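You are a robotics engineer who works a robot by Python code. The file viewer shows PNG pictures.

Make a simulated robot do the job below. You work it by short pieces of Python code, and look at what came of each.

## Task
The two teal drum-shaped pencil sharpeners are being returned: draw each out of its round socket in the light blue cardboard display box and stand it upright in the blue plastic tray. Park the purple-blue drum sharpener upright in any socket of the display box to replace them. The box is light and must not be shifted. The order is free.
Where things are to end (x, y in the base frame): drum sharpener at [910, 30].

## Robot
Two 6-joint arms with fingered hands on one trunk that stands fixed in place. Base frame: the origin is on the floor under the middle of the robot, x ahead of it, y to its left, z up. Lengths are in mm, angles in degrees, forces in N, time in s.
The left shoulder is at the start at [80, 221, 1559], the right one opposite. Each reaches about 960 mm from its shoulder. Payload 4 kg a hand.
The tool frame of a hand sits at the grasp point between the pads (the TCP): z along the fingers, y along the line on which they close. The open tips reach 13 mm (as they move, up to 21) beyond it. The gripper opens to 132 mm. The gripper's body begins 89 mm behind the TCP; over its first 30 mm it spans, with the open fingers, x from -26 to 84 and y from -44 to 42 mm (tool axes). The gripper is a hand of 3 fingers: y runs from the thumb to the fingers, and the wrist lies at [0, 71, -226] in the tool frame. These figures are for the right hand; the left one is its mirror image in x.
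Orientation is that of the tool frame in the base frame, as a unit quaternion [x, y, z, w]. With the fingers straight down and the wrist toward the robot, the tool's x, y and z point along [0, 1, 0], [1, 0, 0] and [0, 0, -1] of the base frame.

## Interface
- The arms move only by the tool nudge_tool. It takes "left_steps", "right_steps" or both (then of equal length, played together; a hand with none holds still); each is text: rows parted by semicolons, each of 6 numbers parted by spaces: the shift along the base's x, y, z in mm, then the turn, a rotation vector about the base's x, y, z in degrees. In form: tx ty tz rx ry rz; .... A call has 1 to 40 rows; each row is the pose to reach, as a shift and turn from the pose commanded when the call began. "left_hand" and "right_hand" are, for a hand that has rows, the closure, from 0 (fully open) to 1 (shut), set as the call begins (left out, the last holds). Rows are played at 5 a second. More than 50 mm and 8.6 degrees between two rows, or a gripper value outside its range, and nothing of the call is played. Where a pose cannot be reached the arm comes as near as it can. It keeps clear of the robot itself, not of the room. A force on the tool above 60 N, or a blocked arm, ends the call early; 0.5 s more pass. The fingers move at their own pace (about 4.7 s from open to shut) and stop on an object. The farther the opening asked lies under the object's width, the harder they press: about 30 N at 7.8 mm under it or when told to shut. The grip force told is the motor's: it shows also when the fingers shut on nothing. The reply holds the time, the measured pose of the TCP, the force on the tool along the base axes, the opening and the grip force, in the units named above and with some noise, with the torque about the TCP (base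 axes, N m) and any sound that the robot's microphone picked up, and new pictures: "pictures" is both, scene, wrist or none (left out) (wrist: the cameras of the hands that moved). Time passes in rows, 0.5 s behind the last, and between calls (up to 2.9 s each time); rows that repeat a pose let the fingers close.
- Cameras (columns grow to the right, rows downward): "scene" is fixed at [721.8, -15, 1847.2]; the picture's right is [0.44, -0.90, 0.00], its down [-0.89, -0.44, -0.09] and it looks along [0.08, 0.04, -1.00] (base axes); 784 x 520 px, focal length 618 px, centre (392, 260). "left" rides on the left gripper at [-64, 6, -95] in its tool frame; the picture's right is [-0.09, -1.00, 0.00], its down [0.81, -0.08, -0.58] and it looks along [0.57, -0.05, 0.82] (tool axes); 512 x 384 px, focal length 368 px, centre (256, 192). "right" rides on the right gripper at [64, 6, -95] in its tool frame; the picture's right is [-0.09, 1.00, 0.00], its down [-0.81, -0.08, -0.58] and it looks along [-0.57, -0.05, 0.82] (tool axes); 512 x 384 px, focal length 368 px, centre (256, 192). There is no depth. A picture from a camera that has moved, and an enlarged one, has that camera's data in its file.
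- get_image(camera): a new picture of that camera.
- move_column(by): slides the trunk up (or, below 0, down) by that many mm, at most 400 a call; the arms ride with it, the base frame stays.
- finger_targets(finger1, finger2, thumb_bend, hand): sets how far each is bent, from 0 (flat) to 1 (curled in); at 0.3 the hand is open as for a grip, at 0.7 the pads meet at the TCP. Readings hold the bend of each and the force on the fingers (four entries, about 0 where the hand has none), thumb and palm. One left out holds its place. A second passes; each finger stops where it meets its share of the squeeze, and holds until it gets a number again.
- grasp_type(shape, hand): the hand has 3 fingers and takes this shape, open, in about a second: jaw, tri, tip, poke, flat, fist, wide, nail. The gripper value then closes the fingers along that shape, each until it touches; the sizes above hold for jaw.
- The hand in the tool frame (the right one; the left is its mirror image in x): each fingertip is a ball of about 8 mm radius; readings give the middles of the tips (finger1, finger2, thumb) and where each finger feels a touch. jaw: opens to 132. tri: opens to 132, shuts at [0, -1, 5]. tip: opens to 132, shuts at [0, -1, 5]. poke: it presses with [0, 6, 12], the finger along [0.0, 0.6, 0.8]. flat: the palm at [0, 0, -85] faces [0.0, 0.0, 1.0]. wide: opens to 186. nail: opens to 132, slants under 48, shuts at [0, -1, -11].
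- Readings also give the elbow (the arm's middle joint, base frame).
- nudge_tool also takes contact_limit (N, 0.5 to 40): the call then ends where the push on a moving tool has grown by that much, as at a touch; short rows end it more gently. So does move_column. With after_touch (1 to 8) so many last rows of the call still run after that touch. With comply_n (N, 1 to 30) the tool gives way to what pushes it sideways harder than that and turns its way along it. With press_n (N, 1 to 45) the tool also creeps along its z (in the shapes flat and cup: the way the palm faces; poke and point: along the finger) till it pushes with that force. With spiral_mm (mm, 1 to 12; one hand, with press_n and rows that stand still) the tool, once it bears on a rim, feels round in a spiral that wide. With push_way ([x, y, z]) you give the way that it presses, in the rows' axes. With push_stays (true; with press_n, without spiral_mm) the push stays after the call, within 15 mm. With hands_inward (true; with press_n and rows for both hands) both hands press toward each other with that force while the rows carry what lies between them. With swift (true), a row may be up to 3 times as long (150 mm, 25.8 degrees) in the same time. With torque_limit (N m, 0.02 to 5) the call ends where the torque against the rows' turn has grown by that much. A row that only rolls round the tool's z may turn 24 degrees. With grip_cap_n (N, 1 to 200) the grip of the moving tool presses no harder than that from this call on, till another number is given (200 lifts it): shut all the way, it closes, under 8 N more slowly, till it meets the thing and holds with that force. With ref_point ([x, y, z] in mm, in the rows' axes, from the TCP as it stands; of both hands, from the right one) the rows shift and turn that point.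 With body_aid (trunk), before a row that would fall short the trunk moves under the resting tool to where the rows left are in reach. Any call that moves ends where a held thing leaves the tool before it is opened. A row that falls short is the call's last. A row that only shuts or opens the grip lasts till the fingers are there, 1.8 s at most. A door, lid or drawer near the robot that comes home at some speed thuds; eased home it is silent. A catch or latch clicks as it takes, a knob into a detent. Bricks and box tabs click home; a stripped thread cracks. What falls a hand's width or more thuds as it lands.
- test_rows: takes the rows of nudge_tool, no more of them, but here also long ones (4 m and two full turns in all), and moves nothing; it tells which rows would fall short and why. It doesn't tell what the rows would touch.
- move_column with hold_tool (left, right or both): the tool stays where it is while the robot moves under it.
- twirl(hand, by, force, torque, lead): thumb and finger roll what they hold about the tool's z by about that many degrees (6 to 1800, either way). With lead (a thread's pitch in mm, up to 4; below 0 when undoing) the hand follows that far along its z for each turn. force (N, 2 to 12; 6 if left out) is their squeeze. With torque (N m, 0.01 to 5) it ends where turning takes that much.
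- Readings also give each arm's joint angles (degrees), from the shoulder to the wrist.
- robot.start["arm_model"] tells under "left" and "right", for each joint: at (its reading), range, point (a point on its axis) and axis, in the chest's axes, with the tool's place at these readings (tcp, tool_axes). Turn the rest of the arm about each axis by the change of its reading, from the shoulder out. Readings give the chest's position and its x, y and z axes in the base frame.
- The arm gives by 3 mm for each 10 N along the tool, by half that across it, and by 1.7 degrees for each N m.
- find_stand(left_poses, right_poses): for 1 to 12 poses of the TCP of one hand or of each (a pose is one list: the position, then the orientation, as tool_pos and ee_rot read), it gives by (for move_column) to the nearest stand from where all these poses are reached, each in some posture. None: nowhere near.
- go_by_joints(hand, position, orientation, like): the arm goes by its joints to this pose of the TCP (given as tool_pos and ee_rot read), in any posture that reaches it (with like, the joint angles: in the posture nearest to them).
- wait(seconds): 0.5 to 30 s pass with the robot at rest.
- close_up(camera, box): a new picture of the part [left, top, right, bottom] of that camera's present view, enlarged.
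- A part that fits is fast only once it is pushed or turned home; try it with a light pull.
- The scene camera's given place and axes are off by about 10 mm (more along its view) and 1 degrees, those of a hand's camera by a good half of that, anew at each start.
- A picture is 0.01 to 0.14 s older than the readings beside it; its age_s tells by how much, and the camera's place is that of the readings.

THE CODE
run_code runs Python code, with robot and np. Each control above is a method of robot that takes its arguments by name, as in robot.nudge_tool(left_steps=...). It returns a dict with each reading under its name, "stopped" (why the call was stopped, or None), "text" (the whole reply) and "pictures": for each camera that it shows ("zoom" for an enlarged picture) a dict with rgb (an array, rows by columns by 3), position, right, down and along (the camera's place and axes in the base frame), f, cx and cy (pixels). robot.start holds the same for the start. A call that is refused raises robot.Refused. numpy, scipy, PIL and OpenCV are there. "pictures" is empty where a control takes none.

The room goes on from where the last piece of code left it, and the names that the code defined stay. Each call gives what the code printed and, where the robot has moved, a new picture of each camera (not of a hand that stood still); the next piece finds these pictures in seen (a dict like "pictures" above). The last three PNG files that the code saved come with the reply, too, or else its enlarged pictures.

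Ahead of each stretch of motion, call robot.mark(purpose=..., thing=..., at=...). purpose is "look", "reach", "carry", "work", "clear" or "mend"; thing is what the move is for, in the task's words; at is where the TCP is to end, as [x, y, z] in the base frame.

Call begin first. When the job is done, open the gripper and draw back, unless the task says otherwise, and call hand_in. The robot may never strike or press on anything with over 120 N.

Request:
begin()

```text
The code runs in /workdir/runs/start0.
time_s: 0.0
left_tool_pos: [599.7, 220.2, 942.4]
left_ee_rot: [0.707, 0.707, -0.002, -0.001]
left_force: [0.4, -1.2, 0.6]
left_ft_torque: [-0.02, 0.02, 0.02]
left_grip_width: 131.8
left_finger_force: 0.1
left_shape: jaw
left_bend: [0.3, 0.3, 0.3]
left_finger forces: [0.0, 0.1, 0.0, 0.1, 0.0, 0.0]
left_fingertips: [[-11.7, 74.2, 5.5], [12.0, 74.3, 5.6], [0.6, -74.9, 3.2]]
left_joint angles: [0.0, 38.8, 0.0, 37.1, 0.0, -115.8, 0.0]
left_elbow: [343.6, 219.8, 1288.7]
right_tool_pos: [600.6, -220.5, 942.5]
right_ee_rot: [0.707, 0.707, -0.001, -0.001]
right_force: [0.2, 0.6, -0.4]
right_ft_torque: [0.0, 0.01, 0.03]
right_grip_width: 131.9
right_finger_force: 0.1
right_shape: jaw
right_bend: [0.3, 0.3, 0.3]
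right_finger forces: [0.1, 0.0, 0.1, 0.1, 0.1, 0.0]
right_fingertips: [[12.0, 74.6, 4.6], [-12.0, 74.2, 5.2], [-0.6, -74.6, 4.8]]
right_joint angles: [0.0, 38.7, 0.0, 37.3, 0.0, -115.9, 0.0]
right_elbow: [344.3, -221.0, 1288.3]
trunk travel left (down, up): [-811.0, 29.0]
chest position: [5.1, 1.4, 1558.5]
chest axes: [[1.0, 0.0, -0.0036], [0.0, 1.0, 0.0], [0.0036, 0.0, 1.0]]
at 0 s; pictures: scene, right, left
```

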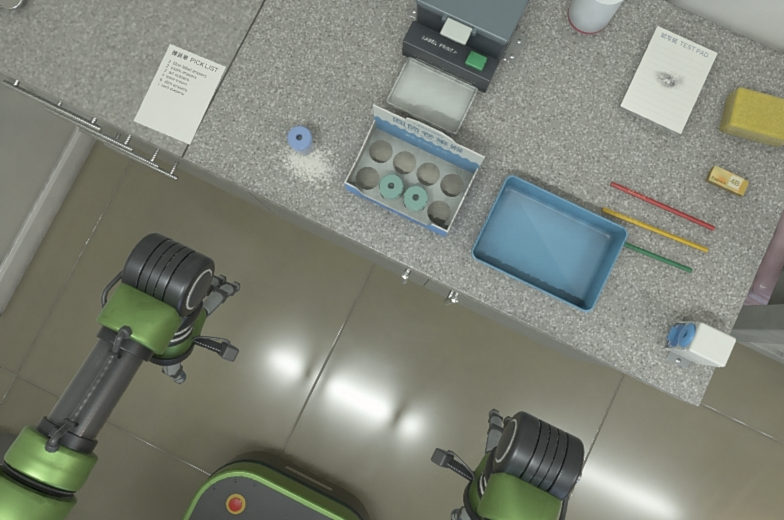

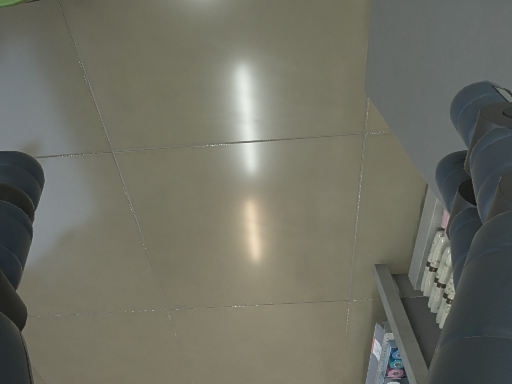

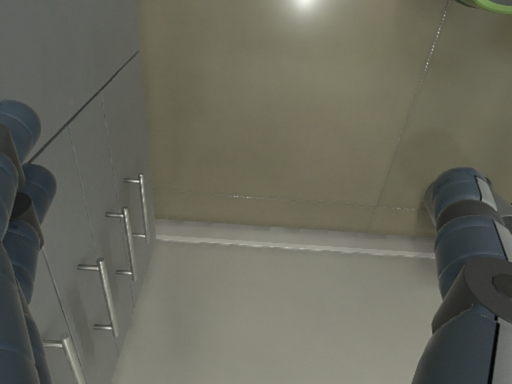

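```python
from PIL import Image
s=robot.start
print(s.keys())
for k,p in s['pictures'].items():
    print(k,{a:b for a,b in p.items() if a!='rgb'})
print(s['arm_model'])
z1=robot.close_up(camera='scene',box=[335,95,495,245])
z2=robot.close_up(camera='scene',box=[260,105,360,195])
z3=robot.close_up(camera='scene',box=[455,160,655,320])
for i,z in enumerate([z1,z2,z3]):
    p=z['pictures']['zoom'];print({a:b for a,b in p.items() if a!='rgb'},p['rgb'].shape)
    Image.fromarray(p['rgb']).save(f'z{i}.png')
```

```text
dict_keys(['stopped', 'text', 'time_s', 'left_tool_pos', 'left_ee_rot', 'left_force', 'left_ft_torque', 'left_grip_width', 'left_finger_force', 'left_shape', 'left_bend', 'left_finger forces', 'left_fingertips', 'left_joint angles', 'left_elbow', 'right_tool_pos', 'right_ee_rot', 'right_force', 'right_ft_torque', 'right_grip_width', 'right_finger_force', 'right_shape', 'right_bend', 'right_finger forces', 'right_fingertips', 'right_joint angles', 'right_elbow', 'trunk travel left (down, up)', 'chest position', 'chest axes', 'pictures', 'arm_model'])
scene {'position': array([ 721.8,  -15. , 1847.2]), 'right': array([ 0.4397, -0.8981,  0.    ]), 'down': array([-0.8942, -0.4378, -0.0934]), 'along': array([ 0.0839,  0.0411, -0.9956]), 'f': 617.8, 'cx': 392.0, 'cy': 260.0, 'age_s': 0.038}
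right {'position': array([ 606.5, -157.8, 1036. ]), 'right': array([ 9.956e-01, -9.330e-02,  5.000e-04]), 'down': array([-0.0766, -0.8141,  0.5757]), 'along': array([-0.0533, -0.5732, -0.8177]), 'f': 368.4, 'cx': 256.0, 'cy': 192.0, 'age_s': 0.035}
left {'position': array([ 607.2,  157.3, 1037.5]), 'right': array([-0.9957, -0.0927,  0.0018]), 'down': array([-0.0747,  0.8144,  0.5754]), 'along': array([-0.0549,  0.5728, -0.8179]), 'f': 368.4, 'cx': 256.0, 'cy': 192.0, 'age_s': 0.037}
{'left': {'at': [0.0, 38.8, 0.0, 37.11, -0.01, -115.78, 0.0], 'range': [[-107.0, 107.0], [-66.0, 124.0], [0.0, 0.0], [2.0, 147.0], [-164.0, 164.0], [-115.0, 115.0], [-172.0, 172.0]], 'point': [[74.0, 220.8, 104.0], [74.4, 220.8, 0.4], [145.2, 220.8, -87.0], [339.9, 220.8, -267.1], [437.1, 220.8, -330.2], [662.8, 220.8, -386.0], [618.2, 220.8, -439.9]], 'axis': [[-0.0036, 0.0, 1.0], [0.0, -1.0, 0.0], [0.0, 0.0, 0.0], [0.0, -1.0, 0.0], [-0.9708, 0.0, 0.2399], [-0.0001, -1.0, -0.0001], [0.6382, -0.0001, 0.7698]], 'slides': [False, False, False, False, False, False, False], 'tcp': [593.5, 220.8, -612.0], 'tool_axes': [[0.0001, 1.0, 0.0001], [1.0, -0.0001, 0.0059], [0.0059, 0.0001, -1.0]]}, 'right': {'at': [0.01, 38.73, 0.0, 37.35, -0.01, -115.94, -0.01], 'range': [[-107.0, 107.0], [-66.0, 124.0], [0.0, 0.0], [2.0, 147.0], [-164.0, 164.0], [-115.0, 115.0], [-172.0, 172.0]], 'point': [[74.0, -220.9, 104.0], [74.4, -220.9, 0.4], [145.1, -220.9, -87.1], [339.6, -220.9, -267.4], [436.9, -220.9, -330.2], [662.9, -220.9, -385.4], [618.2, -220.9, -439.2]], 'axis': [[0.0036, 0.0, -1.0], [-0.0001, -1.0, 0.0], [0.0, 0.0, 0.0], [-0.0001, -1.0, 0.0], [0.9715, -0.0001, -0.2371], [-0.0001, -1.0, 0.0001], [-0.6382, 0.0, -0.7699]], 'slides': [False, False, False, False, False, False, False], 'tcp': [593.5, -220.9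, -611.4], 'tool_axes': [[0.0, 1.0, -0.0001], [1.0, 0.0, 0.006], [0.006, -0.0001, -1.0]]}}
{'position': array([ 721.8,  -15. , 1847.2]), 'right': array([ 0.4397, -0.8981,  0.    ]), 'down': array([-0.8942, -0.4378, -0.0934]), 'along': array([ 0.0839,  0.0411, -0.9956]), 'f': 2141.7, 'cx': 312.3, 'cy': 572.0, 'age_s': 0.038} (520, 784, 3)
{'position': array([ 721.8,  -15. , 1847.2]), 'right': array([ 0.4397, -0.8981,  0.    ]), 'down': array([-0.8942, -0.4378, -0.0934]), 'along': array([ 0.0839,  0.0411, -0.9956]), 'f': 3569.5, 'cx': 865.8, 'cy': 895.6, 'age_s': 0.038} (520, 784, 3)
{'position': array([ 721.8,  -15. , 1847.2]), 'right': array([ 0.4397, -0.8981,  0.    ]), 'down': array([-0.8942, -0.4378, -0.0934]), 'along': array([ 0.0839,  0.0411, -0.9956]), 'f': 2007.8, 'cx': -137.8, 'cy': 325.0, 'age_s': 0.038} (520, 784, 3)
at 0 s; pictures: z0.png, z1.png, z2.png
```

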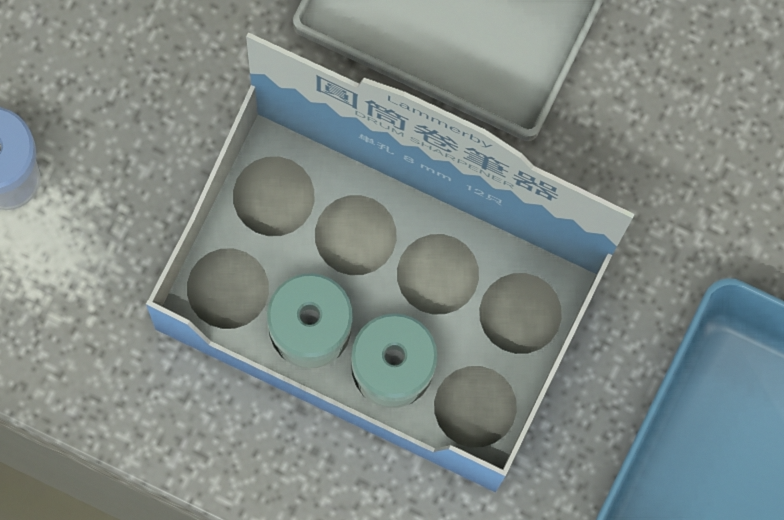

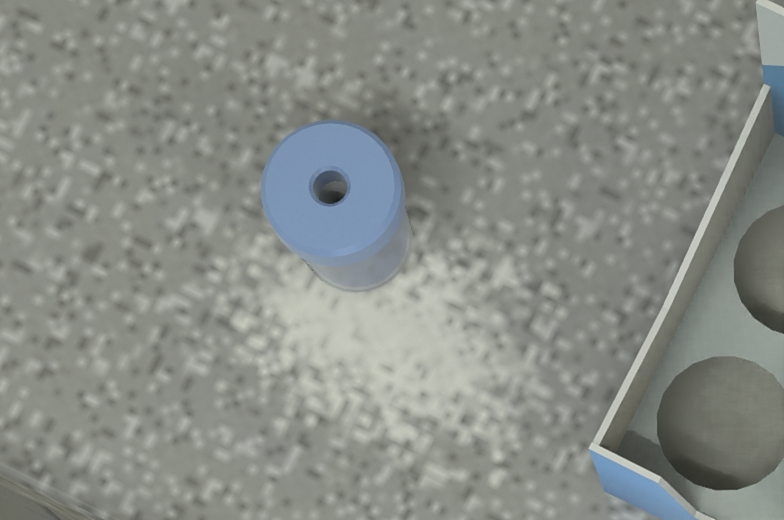

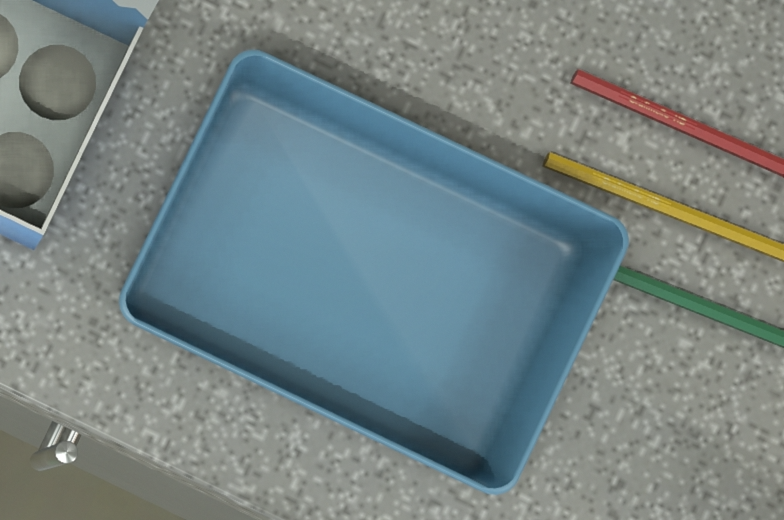

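```python
def ray(p,u,v):
    d=p['along']+(u-p['cx'])/p['f']*p['right']+(v-p['cy'])/p['f']*p['down']
    return np.array(p['position'],float),d
def atz(p,u,v,z):
    o,d=ray(p,u,v);return o+d*(z-o[2])/d[2]
def proj(p,X):
    d=np.array(X,float)-p['position']
    return np.stack([p['cx']+p['f']*(d@p['right'])/(d@p['along']),p['cy']+p['f']*(d@p['down'])/(d@p['along'])],-1)
np.set_printoptions(precision=1,suppress=True,linewidth=160)
S0=s['pictures']['scene'];R0=s['pictures']['right'];L0=s['pictures']['left']
print('cab floor right',atz(R0,367,93,0),atz(R0,370,3,0),'left',atz(L0,156,236,0),atz(L0,140,5,0))
Zb=z1['pictures']['zoom'];Zp=z2['pictures']['zoom'];Zt=z3['pictures']['zoom']
for z in (850,900,950,1000,1050):
    print(z,'corner',atz(S0,700,404,z),atz(S0,185,158,z))
    print('  ',[atz(Zb,u,v,z)[:2] for u,v in [(274,196),(356,235),(438,274),(520,313),(228,288),(310,315),(395,355),(475,406)]])
a=robot.close_up(camera='scene',box=[340,150,470,237])['pictures']['zoom']
b=robot.close_up(camera='scene',box=[360,95,490,182])['pictures']['zoom']
c=robot.close_up(camera='scene',box=[620,300,784,440])['pictures']['zoom']
Za,Zh,Zc=a,b,c
for i,p in enumerate([a,b,c]): Image.fromarray(p['rgb']).save(f'z{i}.png')
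```

```text
cab floor right [ 891.3 -565.4    0. ] [ 880.3 -329.5    0. ] left [ 892.9 1119.5    0. ] [884.2 333.5   0. ]
850 corner [ 814.6 -513.6  850. ] [807.5 406.5 850. ]
   [array([959.1, 121.5]), array([959.3,  78.2]), array([959.4,  35. ]), array([959.6,  -8. ]), array([909.6, 121.4]), array([915. ,  80.8]), array([915.4,  36.3]), array([910.1,  -8.1])]
900 corner [ 810.  -488.6  900. ] [803.2 385.4 900. ]
   [array([947.2, 114.6]), array([947.4,  73.5]), array([947.5,  32.5]), array([947.6,  -8.3]), array([900.2, 114.6]), array([905.3,  76. ]), array([905.7,  33.8]), array([900.6,  -8.5])]
950 corner [ 805.3 -463.6  950. ] [798.9 364.2 950. ]
   [array([935.3, 107.8]), array([935.4,  68.8]), array([935.6,  30. ]), array([935.7,  -8.7]), array([890.8, 107.7]), array([895.6,  71.2]), array([896. ,  31.2]), array([891.2,  -8.8])]
1000 corner [ 800.6 -438.6 1000. ] [ 794.6  343.1 1000. ]
   [array([923.4, 101. ]), array([923.5,  64.2]), array([923.7,  27.5]), array([923.8,  -9. ]), array([881.4, 100.9]), array([885.9,  66.4]), array([886.3,  28.6]), array([881.8,  -9.2])]
1050 corner [ 796.  -413.6 1050. ] [ 790.3  322.  1050. ]
   [array([911.5,  94.1]), array([911.6,  59.5]), array([911.8,  25. ]), array([911.9,  -9.4]), array([871.9,  94.1]), array([876.3,  61.6]), array([876.6,  26.1]), array([872.3,  -9.5])]
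at 0 s; pictures: z0.png, z1.png, z2.png
```

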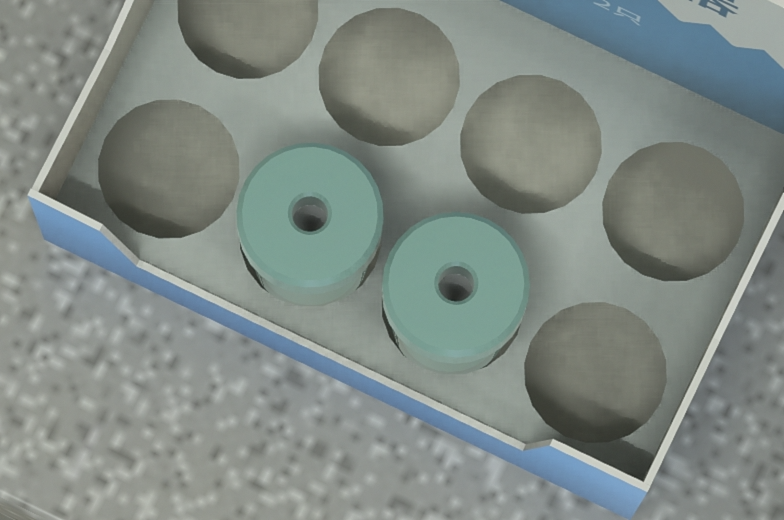

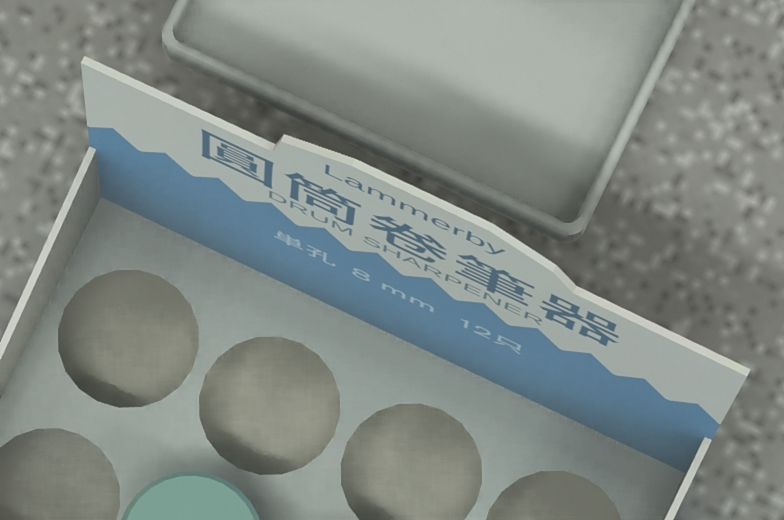

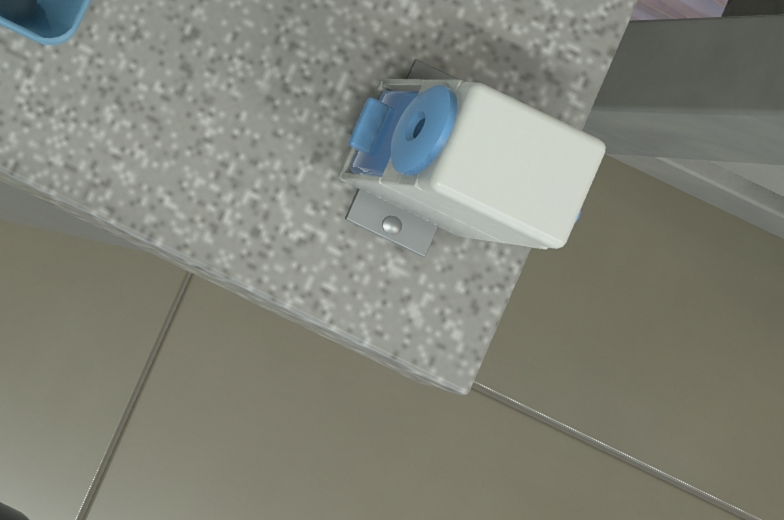

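```python
from scipy.spatial.transform import Rotation as Rot
import cv2
def tips(r,h):
    R=Rot.from_quat(r[h+'_ee_rot']).as_matrix()
    return np.array(r[h+'_tool_pos'])+np.array(r[h+'_fingertips'])@R.T
ZL=robot.close_up(camera='scene',box=[130,265,290,390])['pictures']['zoom']
ZR=robot.close_up(camera='scene',box=[410,400,540,487])['pictures']['zoom']
for i,(p,h) in enumerate([(ZL,'left'),(ZR,'right')]):
    im=p['rgb'].copy()
    T=tips(s,h);uv=proj(p,T);print(h,T,uv)
    for (u,v),X in zip(uv,T):
        cv2.circle(im,(int(u),int(v)),int(8*p['f']/((X-p['position'])@p['along'])),(255,0,0),1)
    Image.fromarray(im).save(f'z{i}.png')
ZH=robot.close_up(camera='scene',box=[0,60,260,230])['pictures']['zoom']
Image.fromarray(ZH['rgb']).save('z2.png')
```

```text
left [[673.9 208.5 936.6]
 [674.  232.2 936.5]
 [524.8 220.8 939.5]] [[523.9  63.9]
 [464.9  34.4]
 [294.  431.1]]
right [[ 675.2 -208.5  937.7]
 [ 674.8 -232.5  937.1]
 [ 526.  -221.1  937.9]] [[529.3  36.5]
 [618.   82.1]
 [311.1 632.3]]
at 0 s; pictures: z0.png, z1.png, z2.png
```

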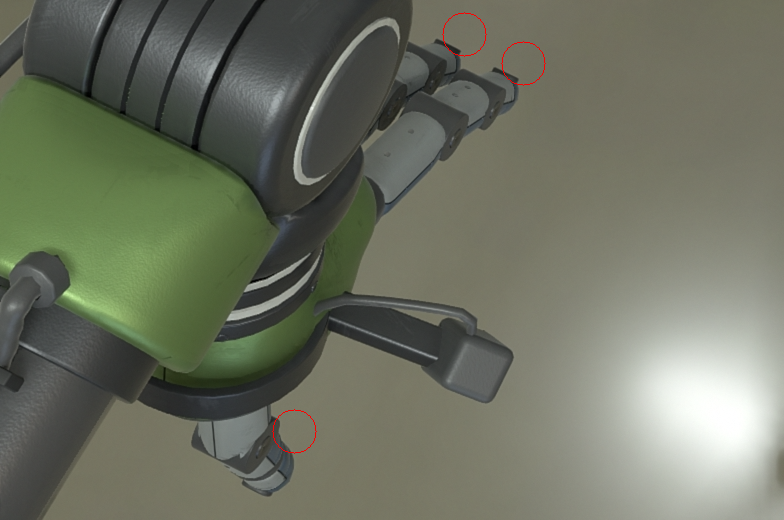

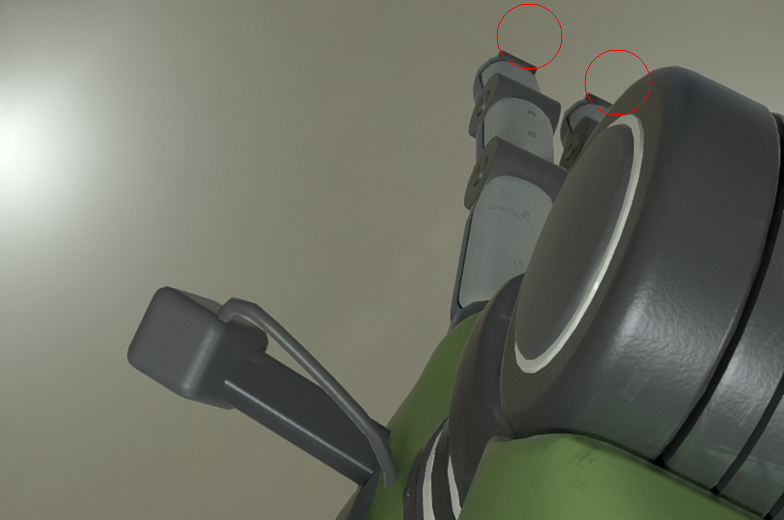

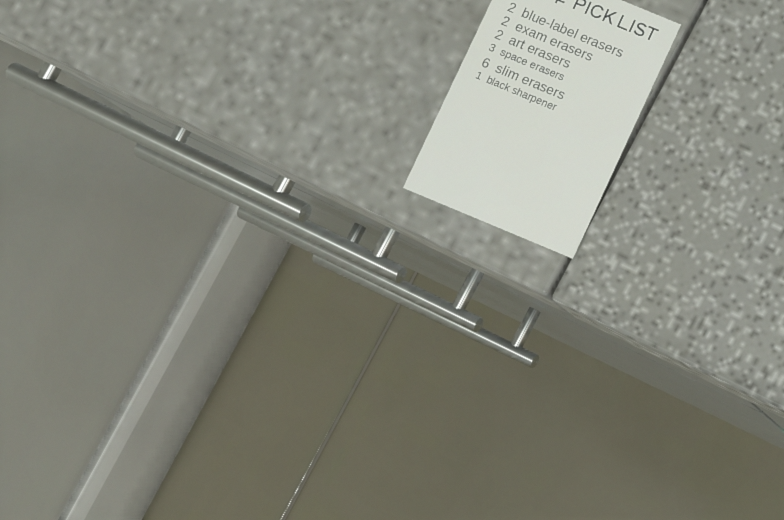

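```python
from scipy.optimize import least_squares
def corr(p,c):
    q=dict(p);R=Rot.from_rotvec(np.radians(c[3:6])).as_matrix()
    q['position']=p['position']+c[:3]
    for k in('right','down','along'):q[k]=R@p[k]
    return q
TL=tips(s,'left');TR=tips(s,'right')
obsS=[(ZL,TL[0],(497,93)),(ZL,TL[1],(438,63)),(ZL,TL[2],(267,472)),(ZR,TR[0],(506,89)),(ZR,TR[1],(593,133))]
def f(c):
    r=[(proj(corr(p,c),X)-uv)*900/p['f']/1.0 for p,X,uv in obsS]
    return np.r_[np.ravel(r),c[:3]/[7,7,12],c[3:]/0.7]
cS=least_squares(f,np.zeros(6)).x;print(cS,f(cS))
def tri(obs):
    A=np.zeros((3,3));b=np.zeros(3)
    for p,u,v in obs:
        o,d=ray(p,u,v);d=d/np.linalg.norm(d);M=np.eye(3)-np.outer(d,d);A+=M;b+=M@o
    X=np.linalg.solve(A,b)
    return X,[proj(p,X)-(u,v) for p,u,v in obs]
for a,b in zip([(141,175),(125,208),(102,260),(68,338)],[(535,362),(478,322),(400,272),(305,212)]):
    print(tri([(L0,*a),(corr(ZH,cS),*b)]))
for z in (880,900,925,950,975):
    print(z,[atz(corr(Zb,cS),u,v,z)[:2] for u,v in [(274,196),(520,313),(228,288),(310,315),(395,355),(475,406)]],atz(corr(Zp,cS),330,187,z))
    print('   tray',[atz(corr(Zt,cS),u,v,z)[:2] for u,v in [(241,44),(634,228),(509,499),(115,312)]])
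AM=s['arm_model']
def fk(h,q,chest=None,allp=False):
    m=AM[h];R=np.eye(3);t=np.zeros(3);pts=[]
    for i in range(7):
        ax=np.array(m['axis'][i]);p=np.array(m['point'][i]);pts.append(R@p+t)
        if np.linalg.norm(ax)<.5:continue
        Ri=Rot.from_rotvec(ax/np.linalg.norm(ax)*np.radians(q[i]-m['at'][i])).as_matrix()
        t=t+R@(p-Ri@p);R=R@Ri
    P=R@np.array(m['tcp'])+t;Rt=R@np.array(m['tool_axes']).T
    if chest is not None:
        C=np.array(s['chest axes']).T;P=C@P+chest;Rt=C@Rt;pts=[C@p+chest for p in pts]
    return (P,Rt,pts) if allp else (P,Rt)
print(fk('right',s['right_joint angles'],np.array(s['chest position'])))
for e in (2,12,20,25,30,37,45):
    P,R_,pts=fk('right',[0,38.7,0,e,0,0,0],None,True);print(e,np.linalg.norm(pts[5]-pts[1]))
```

```text
[ 4.7  0.8 -6.1 -0.1 -0.5 -0.1] [ 0.3  0.9  0.1  1.  -0.9 -1.6 -0.1 -0.4  0.5  0.   0.7  0.1 -0.5 -0.2 -0.8 -0.1]
(array([811.5, 595. , 378.1]), [array([-1. , -1.1]), array([-3.8,  0.9])])
(array([813.9, 601.1, 486.3]), [array([-0.7, -0.7]), array([-2.5,  0.7])])
(array([812.6, 603.9, 618.7]), [array([-0.8, -0.6]), array([-2.3,  0.8])])
(array([809.4, 602.2, 757.5]), [array([-1.4, -1. ]), array([-3.6,  1.5])])
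880 [array([964.9, 115. ]), array([965.3, -10. ]), array([917. , 114.9]), array([922.2,  75.8]), array([922.6,  32.8]), array([917.4, -10.1])] [928.4 242.1 880. ]
   tray [array([1022. ,  -82.7]), array([1023.5, -292.3]), array([ 877.3, -291.3]), array([875.9, -83.6])]
900 [array([960. , 112.3]), array([960.3, -10.1]), array([913.1, 112.2]), array([918.2,  73.9]), array([918.5,  31.8]), array([913.4, -10.2])] [924.2 236.8 900. ]
   tray [array([1015.9,  -81.3]), array([1017.3, -286.5]), array([ 874.2, -285.5]), array([872.8, -82.1])]
925 [array([953.8, 108.9]), array([954.1, -10.2]), array([908.1, 108.9]), array([913.1,  71.5]), array([913.4,  30.6]), array([908.5, -10.3])] [918.9 230.1 925. ]
   tray [array([1008.2,  -79.5]), array([1009.6, -279.2]), array([ 870.3, -278.3]), array([868.9, -80.3])]
950 [array([947.6, 105.6]), array([947.9, -10.3]), array([903.2, 105.5]), array([908. ,  69.2]), array([908.3,  29.4]), array([903.5, -10.4])] [913.7 223.4 950. ]
   tray [array([1000.5,  -77.7]), array([1001.8, -272. ]), array([ 866.4, -271.1]), array([865. , -78.5])]
975 [array([941.4, 102.2]), array([941.7, -10.4]), array([898.2, 102.2]), array([902.9,  66.9]), array([903.2,  28.2]), array([898.5, -10.5])] [908.4 216.8 975. ]
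   tray [array([992.8, -75.9]), array([ 994.1, -264.8]), array([ 862.4, -263.9]), array([861.1, -76.7])]
(array([ 595.9, -219.4,  944.4]), array([[ 0.,  1.,  0.],
       [ 1., -0., -0.],
       [-0.,  0., -1.]]))
2 718.248262973022
12 721.0531304625762
20 719.3536954316397
25 716.5143217211821
30 712.3139061074853
37 704.1625898449338
45 691.6398300218109
at 0 s; pictures: none, as the robot has not moved
```

```python
RB=np.array([[0,-1,0],[-1,0,0],[0,0,-1.]]).T
def ori(psi,th,ph):
    return Rot.from_euler('z',psi-180,degrees=True).as_matrix()@Rot.from_euler('x',th,degrees=True).as_matrix()@Rot.from_euler('y',-ph,degrees=True).as_matrix()@RB
def quat(R):return [float(x) for x in Rot.from_matrix(R).as_quat()]
idx=[0,1,3,4,5,6]
def ik(h,P,R,cz,q0):
    ch=np.array([5.1+3,1.4,cz])
    def g(x):
        q=np.zeros(7);q[idx]=x
        p,r=fk(h,q,ch)
        return np.r_[p-P,300*Rot.from_matrix(r@R.T).as_rotvec()]
    lo=[-107,-66,12.5,-400,-180,-400];hi=[107,124,147,400,180,400]
    o=least_squares(g,np.clip(np.array(q0,float)[idx],np.array(lo)+.1,np.array(hi)-.1),bounds=(lo,hi))
    q=np.zeros(7);q[idx]=o.x
    return q,np.linalg.norm(o.fun)
G=np.array([0,-15,9.])
for name,C in [('tealR',[919,32,888]),('tealL',[919,74,888]),('tray',[940,-160,888])]:
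  for psi,th,ph in [(180,0,22),(190,0,22),(205,0,22),(215,0,24),(180,12,20),(170,15,18),(170,22,16),(200,-8,22),(210,-12,20)]:
    R=ori(psi,th,ph);P=np.array(C)-R@G
    q,e=ik('right',P,R,1130,[0,80,0,40,0,-30,170])
    print(name,psi,th,ph,q,round(e,1))
for ph in (20,22,24,26,28,30):
    R=ori(175,12,ph);P=np.array([919,74,888])-R@G
    try:
        r=robot.find_stand(right_poses=[list(P)+quat(R)]);print(ph,ik('right',P,R,1090,[0,80,0,40,0,-30,170]),r['text'])
    except robot.Refused as e:print(e)
```

```text
tealR 180 0 22 [-20.6  74.    0.   24.1 -28.2 -41.2 211.9] 0.0
tealR 190 0 22 [-18.3  70.    0.   32.4 -11.2 -41.1 192.4] 0.0
tealR 205 0 22 [-14.8  70.3   0.   31.7  13.7 -41.2 164.7] 0.0
tealR 215 0 24 [-12.3  71.2   0.   28.9  31.  -42.3 145.6] 0.0
tealR 180 12 20 [-17.4  70.3   0.   32.  -13.6 -42.8 209.1] 0.0
tealR 170 15 18 [-18.6  73.2   0.   26.5 -24.1 -44.6 225.4] 0.0
tealR 170 22 16 [-16.6  70.3   0.   32.  -15.1 -45.1 223.3] 0.0
tealR 200 -8 22 [-18.   68.9   0.   34.3  -3.1 -41.  174.3] 0.0
tealR 210 -12 20 [-16.9  70.2   0.   32.2   8.2 -42.1 157. ] 0.0
tealL 180 0 22 [-23.6  79.4   0.   12.5 -35.8 -36.6 221.5] 10.2
tealL 190 0 22 [-21.5  79.5   0.   12.5 -19.5 -31.7 202.1] 2.7
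tealL 205 0 22 [-18.   79.5   0.   12.5  12.1 -30.6 166.2] 1.2
tealL 215 0 24 [-15.6  79.    0.   12.5  33.  -33.1 142.7] 2.1
tealL 180 12 20 [-20.6  79.6   0.   12.5 -21.8 -33.8 219. ] 2.5
tealL 170 15 18 [-21.8  79.8   0.   12.5 -31.6 -38.8 235.1] 7.6
tealL 170 22 16 [-19.8  79.6   0.   12.5 -22.9 -36.4 233. ] 2.0
tealL 200 -8 22 [-21.2  79.4   0.   12.5  -9.7 -30.  181.9] 0.5
tealL 210 -12 20 [-20.1  79.6   0.   12.5   5.2 -31.4 160.2] 2.0
tray 180 0 22 [ -4.9  64.8   0.   43.   -6.1 -46.1 186.5] 0.0
tray 190 0 22 [ -2.5  65.    0.   42.6   9.2 -46.2 170.1] 0.0
tray 205 0 22 [  0.9  69.3   0.   33.8  31.2 -48.1 145.1] 0.0
tray 215 0 24 [  3.2  75.2   0.   20.6  47.6 -48.8 125.1] 0.0
tray 180 12 20 [ -1.6  66.2   0.   40.4   6.3 -46.2 186.8] 0.0
tray 170 15 18 [ -3.   66.7   0.   40.   -4.4 -47.6 202.4] 0.0
tray 170 22 16 [ -0.9  67.1   0.   38.7   3.9 -47.1 201.6] 0.0
tray 200 -8 22 [ -2.2  64.5   0.   43.4  16.4 -47.4 153.3] 0.0
tray 210 -12 20 [ -1.1  66.7   0.   39.4  25.2 -50.1 138.2] 0.0
20 (array([-21.7,  82.8,   0. ,  12.5, -27.9, -39.2, 226.1]), np.float64(2.906841204235837)) by: None
22 (array([-22. ,  78.7,   0. ,  20.2, -28.4, -41.4, 225.4]), np.float64(8.844481045058969e-13)) by: None
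24 (array([-22.3,  74.6,   0. ,  27.8, -29. , -43.2, 224.9]), np.float64(4.829614958531605e-13)) by: None
26 (array([-22.7,  71.9,   0. ,  32.5, -30.4, -43.7, 225.4]), np.float64(8.789321331501704e-13)) by: None
28 (array([-23. ,  69.7,   0. ,  36. , -32.1, -43.6, 226.3]), np.float64(4.112203134252297e-13)) by: None
30 (array([-23.3,  67.7,   0. ,  38.9, -34. , -43.2, 227.4]), np.float64(2.971033539153573e-12)) by: None
at 0 s; pictures: scene
```

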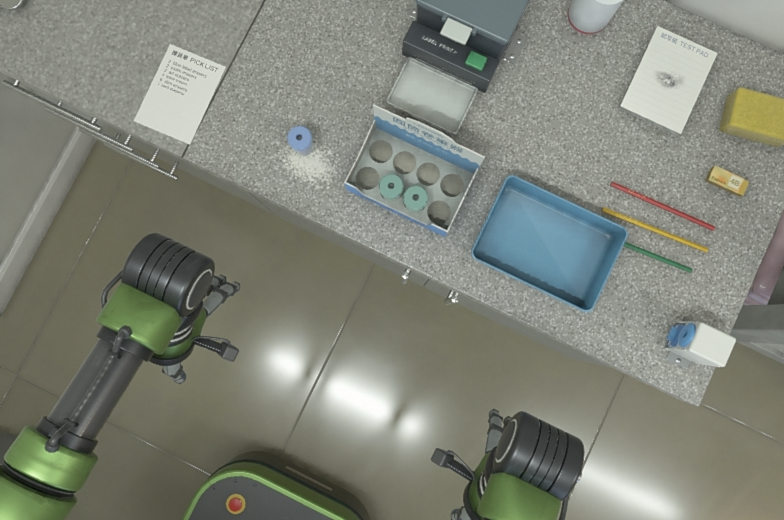

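```python
import time
def fs(h,P,R):
    t=time.time()
    try:
        r=robot.find_stand(**{h+'_poses':[[float(x) for x in P]+quat(R)]});return r['text'],round(time.time()-t,1)
    except robot.Refused as e:return str(e)
for C,o in [([919,74,888],(175,12,40)),([919,74,888],(175,12,55)),([880,74,888],(175,12,24)),([840,74,888],(175,12,24)),([919,74,1100],(175,12,22)),([919,74,1100],(175,12,26)),([919,74,1350],(175,12,22)),([919,74,1350],(175,12,26)),([919,74,888],(215,-10,24)),([919,74,1350],(215,-10,22))]:
    R=ori(*o);P=np.array(C)-R@G
    print(C,o,ik('right',P,R,C[2]+190,[0,80,0,40,0,-30,170])[0],fs('right',P,R))
```

```text
[919, 74, 888] (175, 12, 40) [-24.9  61.2   0.   48.5 -45.4 -40.2 235. ] ('by: None', 0.1)
[919, 74, 888] (175, 12, 55) [-26.9  54.6   0.   51.6 -74.4 -34.2 260.2] ('by: -600.0', 0.1)
[880, 74, 888] (175, 12, 24) [-23.6  64.    0.   51.9 -25.  -55.9 218.2] ('by: -500.0', 0.1)
[840, 74, 888] (175, 12, 24) [-25.   57.1   0.   66.5 -24.5 -63.3 215.8] ('by: -500.0', 0.1)
[919, 74, 1100] (175, 12, 22) [-22.   79.4   0.   20.7 -27.7 -42.5 224.5] ('by: None', 0.1)
[919, 74, 1100] (175, 12, 26) [-22.7  72.7   0.   32.9 -29.8 -44.7 224.5] ('by: None', 0.1)
[919, 74, 1350] (175, 12, 22) [-22.   79.4   0.   20.7 -27.7 -42.5 224.5] ('by: None', 0.1)
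[919, 74, 1350] (175, 12, 26) [-22.7  72.7   0.   32.9 -29.8 -44.7 224.5] ('by: None', 0.1)
[919, 74, 888] (215, -10, 24) [-18.   74.1   0.   31.1  16.4 -42.5 151.3] ('by: None', 0.1)
[919, 74, 1350] (215, -10, 22) [-18.2  77.7   0.   24.5  15.6 -41.3 151.5] ('by: None', 0.1)
at 0 s; pictures: scene
```

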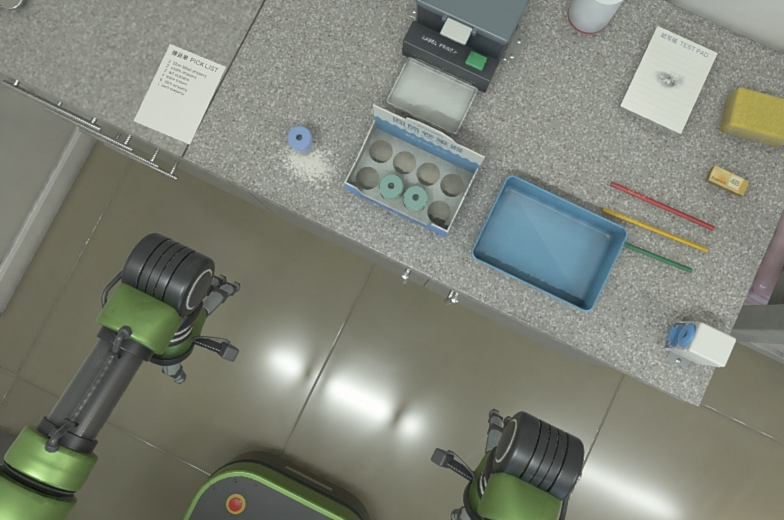

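```python
def rowstr(P0,R0_,poses):
    out=[]
    for P,R in poses:
        rv=Rot.from_matrix(R@R0_.T).as_rotvec(degrees=True)
        out.append(' '.join(f'{x:.2f}' for x in np.r_[P-P0,rv]))
    return '; '.join(out)
RD=np.array([[0,1,0],[1,0,0],[0,0,-1.]]).T
cmd={'right':(np.array([600.,-220.5,942.5]),RD),'left':(np.array([600.,220.5,942.5]),RD)}
CH=np.array([5.1+4,0.3,1556.6])
def jpath(h,q0,q1,n,ch):
    return [fk(h,np.array(q0)+(np.array(q1)-np.array(q0))*t,ch) for t in np.linspace(0,1,n+1)[1:]]
q0=s['right_joint angles']
for o in [(210,-10,22),(175,12,22)]:
    R=ori(*o);P=np.array([840,74,1370])-R@G
    q1,e=ik('right',P,R,1558,[0,80,0,40,0,-30,170])
    if q1[6]>180:q1[6]-=360
    ps=jpath('right',q0,q1,24,CH)+[(P+[d,0,0],R) for d in (20,30,40,50,55,60,65,70,75,80,85,90,100)]
    print([(i+25,round(ik('right',*p,1558,q1)[0][3])) for i,p in enumerate(ps[24:])])
    r=robot.test_rows(right_steps=rowstr(*cmd['right'],ps));print(r['text'])
```

```text
[(25, 59), (26, 56), (27, 51), (28, 47), (29, 44), (30, 41), (31, 38), (32, 34), (33, 30), (34, 24), (35, 13), (36, 13), (37, 13)]
right hand would fall short: row 36, 37 (row 36: the arm is stretched; short by 7.0 mm and 0.0 degrees; no clear posture reaches the last pose from here; with body_aid the robot looks for a place from which the rows are in reach)
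right fingertips at the last pose, as now bent (base frame): [[874.0, 17.0, 1344.0], [862.0, 37.0, 1340.0], [983.0, 105.0, 1398.0]]
[(25, 58), (26, 54), (27, 50), (28, 45), (29, 42), (30, 39), (31, 36), (32, 32), (33, 27), (34, 19), (35, 13), (36, 13), (37, 13)]
right hand would fall short: row 35, 36, 37 (row 35: the arm is stretched; short by 5.0 mm and 0.0 degrees; no clear posture reaches the last pose from here; with body_aid the robot looks for a place from which the rows are in reach)
right fingertips at the last pose, as now bent (base frame): [[854.0, 75.0, 1340.0], [856.0, 99.0, 1345.0], [991.0, 63.0, 1398.0]]
at 0 s; pictures: scene
```

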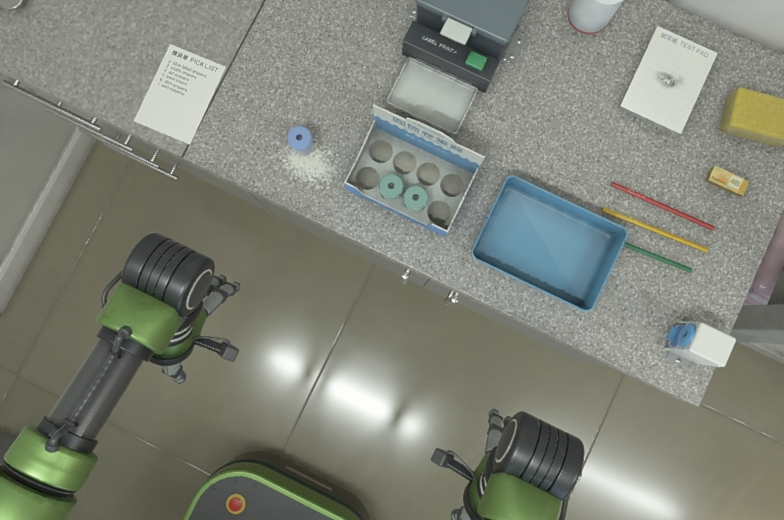

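```python
def atx(p,u,v,x):
    o,d=ray(p,u,v);return o+d*(x-o[0])/d[0]
A_=corr(Za,cS);H_=corr(Zh,cS);T_=corr(Zt,cS)
zc=860
b1=atz(A_,44,240,zc);b2=atz(A_,634,517,zc);print('front bottom',b1,b2)
for uv in [(29,194),(100,227),(137,264),(526,451),(550,445),(646,489)]:print('front top',atx(A_,*uv,b1[0]))
socks=[(248,10),(389,77),(531,144),(673,211),(169,169),(596,372)]
for z in (870,875,880):print(z,[atz(A_,*uv,z)[:2] for uv in socks],70*2/A_['f']*((atz(A_,389,77,z)-A_['position'])@A_['along']))
for z in (895,900,905):print(z,[atz(A_,*uv,z)[:2] for uv in [(310,213),(455,282)]],145/A_['f']*((atz(A_,389,250,z)-A_['position'])@A_['along']))
bk=atz(H_,102,197,875);print('back',bk,[atx(H_,*uv,bk[0]) for uv in [(93,149),(83,62),(284,140),(745,376)]])
tb=atz(T_,400,166,862);print('tray floor back',tb,'rim',atx(T_,440,136,tb[0]+5))
def avgzoom(cam,box,n=4):
    ps=[robot.close_up(camera=cam,box=box)['pictures']['zoom'] for _ in range(n)]
    p=dict(ps[0]);p['rgb']=np.mean([q['rgb'] for q in ps],0).astype(np.uint8)
    for k in('position','right','down','along'):p[k]=np.mean([q[k] for q in ps],0)
    return p
Zp2=avgzoom('scene',[275,122,326,156]);Za2=avgzoom('scene',[365,168,440,218])
def enh(im):
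    a=im.astype(float);lo,hi=np.percentile(a,(1,99.5));return np.clip((a-lo)/(hi-lo)*255,0,255).astype(np.uint8)
Image.fromarray(enh(Zp2['rgb'])).save('z0.png');Image.fromarray(enh(Za2['rgb'])).save('z1.png')
```

```text
front bottom [888.4 139.1 860. ] [890.3 -36.6 860. ]
front top [888.4 139.4 914.6]
front top [888.4 119.  916.3]
front top [888.4 109.7 890.2]
front top [888.4  -3.1 891.2]
front top [888.4  -8.2 915. ]
front top [888.4 -34.9 918.1]
870 [array([967.2, 116.3]), array([967.3,  74.2]), array([967.6,  32. ]), array([967.8, -10.1]), array([918.8, 116.1]), array([919.4, -10.4])] 37.60841043790644
875 [array([966. , 115.6]), array([966.1,  73.7]), array([966.3,  31.7]), array([966.6, -10.1]), array([917.8, 115.4]), array([918.4, -10.5])] 37.41476252231174
880 [array([964.7, 115. ]), array([964.8,  73.3]), array([965.1,  31.5]), array([965.3, -10.2]), array([916.8, 114.8]), array([917.4, -10.5])] 37.22111460671704
895 [array([919.5,  74.6]), array([919.7,  32.7])] 37.76651947855908
900 [array([918.5,  74.1]), array([918.6,  32.4])] 37.566918668719865
905 [array([917.4,  73.7]), array([917.6,  32.2])] 37.367317858880654
back [997.8 139.2 875. ] [array([997.8, 141. , 912.1]), array([997.8, 142.2, 975. ]), array([997.8,  88.6, 987.4]), array([997.8, -34.6, 975.8])]
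tray floor back [1006.4 -180.7  862. ] rim [1011.4 -182.   918.5]
at 0 s; pictures: z0.png, z1.png
```

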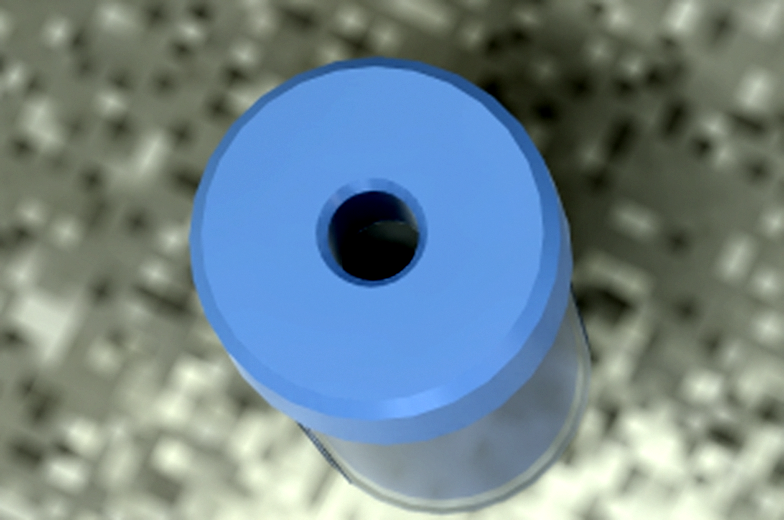

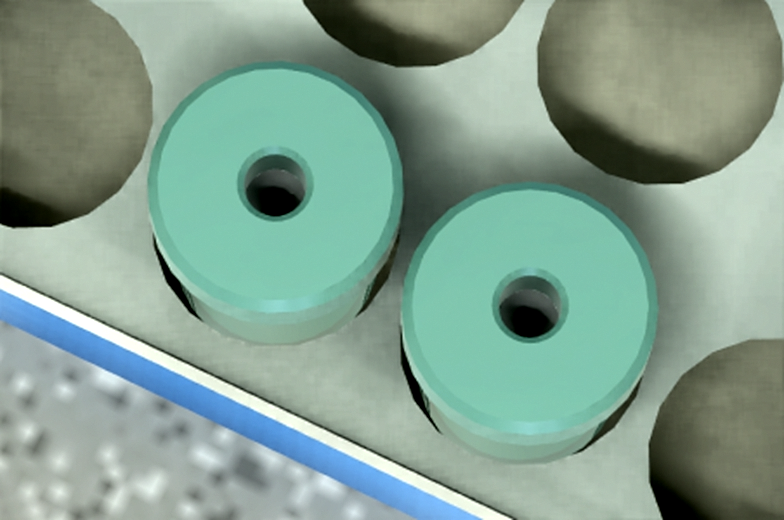

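```python
def ease(n):
    t=np.linspace(0,1,n+1)[1:];return t*t*(3-2*t)*0.6+0.4*t
stage={'right':(np.array([785.,10,1015]),ori(182,0,20)),'left':(np.array([805.,235,1015]),ori(192,0,18))}
plan={}
for h in stage:
    P,R=stage[h]
    q0=np.array(s[h+'_joint angles'])
    q1,e=ik(h,P,R,1558,[0,30,0,40,-20,-30,-150]);print(h,q1,e,[ik(h,P,R,cz,q1)[0] for cz in (1450,1300,1158)])
    ps=[];q=q0
    for t in ease(26):
        _,Rt=fk(h,q0+(q1-q0)*t,CH);Rt=Rot.from_matrix(Rt).as_matrix()
        ps.append((cmd[h][0]+(P-cmd[h][0])*t,Rt if t<1 else R))
    plan[h]=ps
    prev=cmd[h][1]
    for P_,R_ in ps:
        q,e=ik(h,P_,R_,1558,q)
        print(P_,q,round(e,1),'wrist',P_+R_@[0,71,-226],round(np.degrees(Rot.from_matrix(R_@prev.T).magnitude()),1));prev=R_
print(robot.test_rows(right_steps=rowstr(*cmd['right'],plan['right']),left_steps=rowstr(*cmd['left'],plan['left']))['text'])
```

```text
right [ -21.9   40.2    0.    40.3  -39.3  -27.7 -133.8] 3.858875228363978e-12 [array([ -21.9,   37.7,    0. ,   63. ,  -24.6,  -45. , -151.8]), array([ -21.9,   44.5,    0. ,   76.6,  -19.2,  -63.9, -161.1]), array([ -21.9,   57. ,    0. ,   78.4,  -17.6,  -77.6, -165.9])]
[ 603.3 -216.4  943.8] [  -0.3   37.8    0.    39.3   -0.8 -115.3   -2.6] 0.0 wrist [ 667.4 -216.8 1171.9] 3.1
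[ 607.6 -211.1  945.5] [  -0.7   36.3    0.    42.7   -1.8 -115.    -5.8] 0.0 wrist [ 663.5 -212.2 1175.7] 3.9
[ 612.6 -204.8  947.4] [  -1.2   34.7    0.    46.    -2.9 -114.3   -9.6] 0.0 wrist [ 659.  -206.9 1179.7] 4.8
[ 618.5 -197.5  949.7] [  -1.8   33.3    0.    49.2   -4.3 -113.1  -14.2] 0.0 wrist [ 654.3 -201.  1183.9] 5.5
[ 625.  -189.4  952.3] [  -2.5   32.     0.    52.    -5.8 -111.4  -19.3] 0.0 wrist [ 649.5 -194.6 1187.8] 6.2
[ 632.1 -180.5  955.1] [  -3.2   31.     0.    54.5   -7.3 -109.1  -24.9] 0.0 wrist [ 645.1 -187.9 1191.5] 6.9
[ 639.7 -171.   958.1] [  -3.9   30.1    0.    56.5   -9.  -106.3  -31. ] 0.0 wrist [ 641.3 -180.8 1194.8] 7.5
[ 647.8 -160.9  961.2] [  -4.7   29.5    0.    57.9  -10.7 -103.   -37.4] 0.0 wrist [ 638.3 -173.4 1197.6] 8.1
[ 656.3 -150.3  964.6] [ -5.5  29.2   0.   58.9 -12.4 -99.3 -44.1] 0.0 wrist [ 636.4 -165.6 1200.1] 8.5
[ 665.1 -139.4  968. ] [ -6.4  29.1   0.   59.3 -14.  -95.1 -51. ] 0.0 wrist [ 635.6 -157.4 1202.4] 9.0
[ 674.1 -128.2  971.5] [ -7.3  29.4   0.   59.3 -15.6 -90.6 -57.9] 0.0 wrist [ 635.9 -148.5 1204.4] 9.3
[ 683.3 -116.8  975.1] [ -8.3  29.8   0.   58.9 -17.1 -85.9 -65. ] 0.0 wrist [ 637.2 -138.8 1206.4] 9.6
[ 692.5 -105.2  978.8] [ -9.3  30.5   0.   58.  -18.7 -81.  -72. ] 0.0 wrist [ 639.2 -128.4 1208.4] 9.7
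[701.7 -93.7 982.4] [-10.4  31.4   0.   56.9 -20.1 -76.  -78.9] 0.0 wrist [ 641.6 -117.1 1210.3] 9.8
[710.9 -82.3 986. ] [-11.5  32.4   0.   55.6 -21.6 -70.9 -85.7] 0.0 wrist [ 644.1 -105.  1212.1] 9.8
[719.9 -71.1 989.5] [-12.7  33.4   0.   54.1 -23.1 -65.9 -92.2] 0.0 wrist [ 646.4  -92.4 1213.7] 9.8
[728.7 -60.2 992.9] [-13.9  34.5   0.   52.5 -24.6 -61.  -98.5] 0.0 wrist [ 648.2  -79.4 1214.9] 9.6
[737.2 -49.6 996.3] [ -15.1   35.5    0.    50.9  -26.1  -56.2 -104.5] 0.0 wrist [ 649.4  -66.4 1215.6] 9.3
[745.3 -39.5 999.4] [ -16.3   36.4    0.    49.3  -27.7  -51.6 -110.1] 0.0 wrist [ 649.7  -53.7 1215.7] 8.9
[ 752.9  -30.  1002.4] [ -17.4   37.2    0.    47.8  -29.3  -47.1 -115.2] 0.0 wrist [ 649.4  -41.7 1215.2] 8.5
[ 760.   -21.1 1005.2] [ -18.4   37.9    0.    46.3  -31.   -43.  -119.9] 0.0 wrist [ 648.5  -30.7 1214. ] 7.9
[ 766.5  -13.  1007.8] [ -19.4   38.6    0.    44.9  -32.7  -39.1 -124. ] 0.0 wrist [ 647.1  -20.8 1212.2] 7.2
[ 772.4   -5.7 1010.1] [ -20.2   39.1    0.    43.6  -34.4  -35.6 -127.4] 0.0 wrist [ 645.5  -12.2 1210. ] 6.5
[ 777.4    0.6 1012. ] [ -20.9   39.6    0.    42.3  -36.1  -32.5 -130.2] 0.0 wrist [ 643.9   -5.  1207.6] 5.7
[ 781.7    5.9 1013.7] [ -21.5   39.9    0.    41.2  -37.8  -29.8 -132.3] 0.0 wrist [ 642.4    0.7 1205.2] 4.7
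[ 785.   10. 1015.] [ -21.9   40.2    0.    40.3  -39.3  -27.7 -133.8] 0.0 wrist [ 641.1    5.  1203.1] 3.7
left [  -1.5   36.2    0.    48.4  -23.8  -29.4 -151.7] 2.318135789864988e-13 [array([  -1.5,   35.2,    0. ,   68.1,  -15.7,  -47.2, -161.9]), array([  -1.5,   42.8,    0. ,   80.7,  -12.5,  -66.7, -167.7]), array([  -1.5,   55.8,    0. ,   82.1,  -11.6,  -80.9, -170.9])]
[603.7 220.8 943.8] [   0.1   37.8    0.    39.2   -0.5 -115.2   -2.9] 0.0 wrist [ 667.6  223.3 1171.9] 3.2
[608.4 221.1 945.5] [   0.5   36.4    0.    42.4   -1.3 -114.8   -6.8] 0.0 wrist [ 664.   226.8 1175.7] 4.0
[614.  221.5 947.4] [   0.9   35.     0.    45.6   -2.3 -114.   -11.5] 0.0 wrist [ 659.9  231.  1179.6] 4.8
[620.5 221.9 949.7] [   1.4   33.7    0.    48.5   -3.3 -112.5  -17. ] 0.0 wrist [ 655.8  235.8 1183.6] 5.5
[627.7 222.5 952.3] [   1.9   32.5    0.    51.1   -4.4 -110.5  -23.1] 0.0 wrist [ 651.8  241.1 1187.2] 6.2
[635.6 223.  955.1] [   2.5   31.6    0.    53.2   -5.4 -108.   -29.7] 0.0 wrist [ 648.3  246.6 1190.4] 6.8
[644.  223.6 958.1] [   3.    31.     0.    54.7   -6.4 -104.8  -36.8] 0.0 wrist [ 645.7  252.1 1193.2] 7.4
[653.  224.2 961.2] [   3.6   30.6    0.    55.7   -7.3 -101.1  -44.2] 0.0 wrist [ 644.2  257.6 1195.6] 7.9
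[662.4 224.9 964.6] [  4.1  30.6   0.   56.2  -8.2 -97.  -51.8] 0.0 wrist [ 643.8  262.6 1197.7] 8.3
[672.1 225.6 968. ] [  4.5  30.8   0.   56.1  -8.9 -92.5 -59.6] 0.0 wrist [ 644.8  266.9 1199.7] 8.6
[682.1 226.3 971.5] [  4.9  31.3   0.   55.6  -9.6 -87.8 -67.4] 0.0 wrist [ 647.1  270.2 1201.7] 8.9
[692.3 227.  975.1] [  5.   32.    0.   54.9 -10.2 -82.8 -75.3] 0.0 wrist [ 650.4  272.3 1203.9] 9.1
[702.5 227.8 978.8] [  5.1  32.8   0.   53.9 -10.7 -77.8 -83. ] 0.0 wrist [ 654.4  272.9 1206.3] 9.3
[712.7 228.5 982.4] [  4.9  33.7   0.   52.8 -11.3 -72.8 -90.7] 0.0 wrist [ 658.8  272.  1208.9] 9.3
[722.9 229.2 986. ] [  4.7  34.6   0.   51.8 -11.9 -67.9 -98.2] 0.0 wrist [ 663.2  269.6 1211.6] 9.3
[732.9 229.9 989.5] [   4.3   35.3    0.    50.9  -12.6  -63.1 -105.4] 0.0 wrist [ 667.3  265.6 1214.3] 9.2
[742.6 230.6 992.9] [   3.7   36.     0.    50.2  -13.4  -58.6 -112.3] 0.0 wrist [ 670.7  260.4 1216.7] 9.0
[752.  231.3 996.3] [   3.1   36.4    0.    49.7  -14.2  -54.3 -118.9] 0.0 wrist [ 673.3  254.2 1218.5] 8.8
[761.  231.9 999.4] [   2.4   36.7    0.    49.4  -15.2  -50.2 -125. ] 0.0 wrist [ 674.9  247.3 1219.6] 8.4
[ 769.4  232.5 1002.4] [   1.7   36.8    0.    49.2  -16.3  -46.3 -130.7] 0.0 wrist [ 675.7  240.1 1219.8] 8.0
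[ 777.3  233.  1005.2] [   1.    36.8    0.    49.1  -17.4  -42.7 -135.8] 0.0 wrist [ 675.7  232.9 1219.2] 7.5
[ 784.5  233.6 1007.8] [   0.4   36.7    0.    49.1  -18.7  -39.4 -140.3] 0.0 wrist [ 675.1  226.1 1217.7] 6.8
[ 791.   234.  1010.1] [  -0.2   36.6    0.    49.   -20.   -36.4 -144.2] 0.0 wrist [ 674.1  219.8 1215.6] 6.1
[ 796.6  234.4 1012. ] [  -0.7   36.4    0.    48.8  -21.3  -33.6 -147.4] 0.0 wrist [ 672.9  214.4 1213.1] 5.4
[ 801.3  234.7 1013.7] [  -1.2   36.3    0.    48.6  -22.6  -31.3 -149.9] 0.0 wrist [ 671.7  209.9 1210.4] 4.5
[ 805.  235. 1015.] [  -1.5   36.2    0.    48.4  -23.8  -29.4 -151.7] 0.0 wrist [ 670.6  206.4 1208. ] 3.5
right hand would fall short: row 26 (row 26: the arm is stretched; short by 6.0 mm and 330.0 degrees; another posture of the arm reaches the last pose; with body_aid the robot looks for a place from which the rows are in reach)
left fingertips at the last pose, as now bent (base frame): [[733.0, 233.0, 988.0], [738.0, 209.0, 988.0], [874.0, 250.0, 1035.0]]
right fingertips at the last pose, as now bent (base frame): [[716.0, -5.0, 986.0], [715.0, 19.0, 986.0], [855.0, 12.0, 1038.0]]
at 0 s; pictures: scene
```

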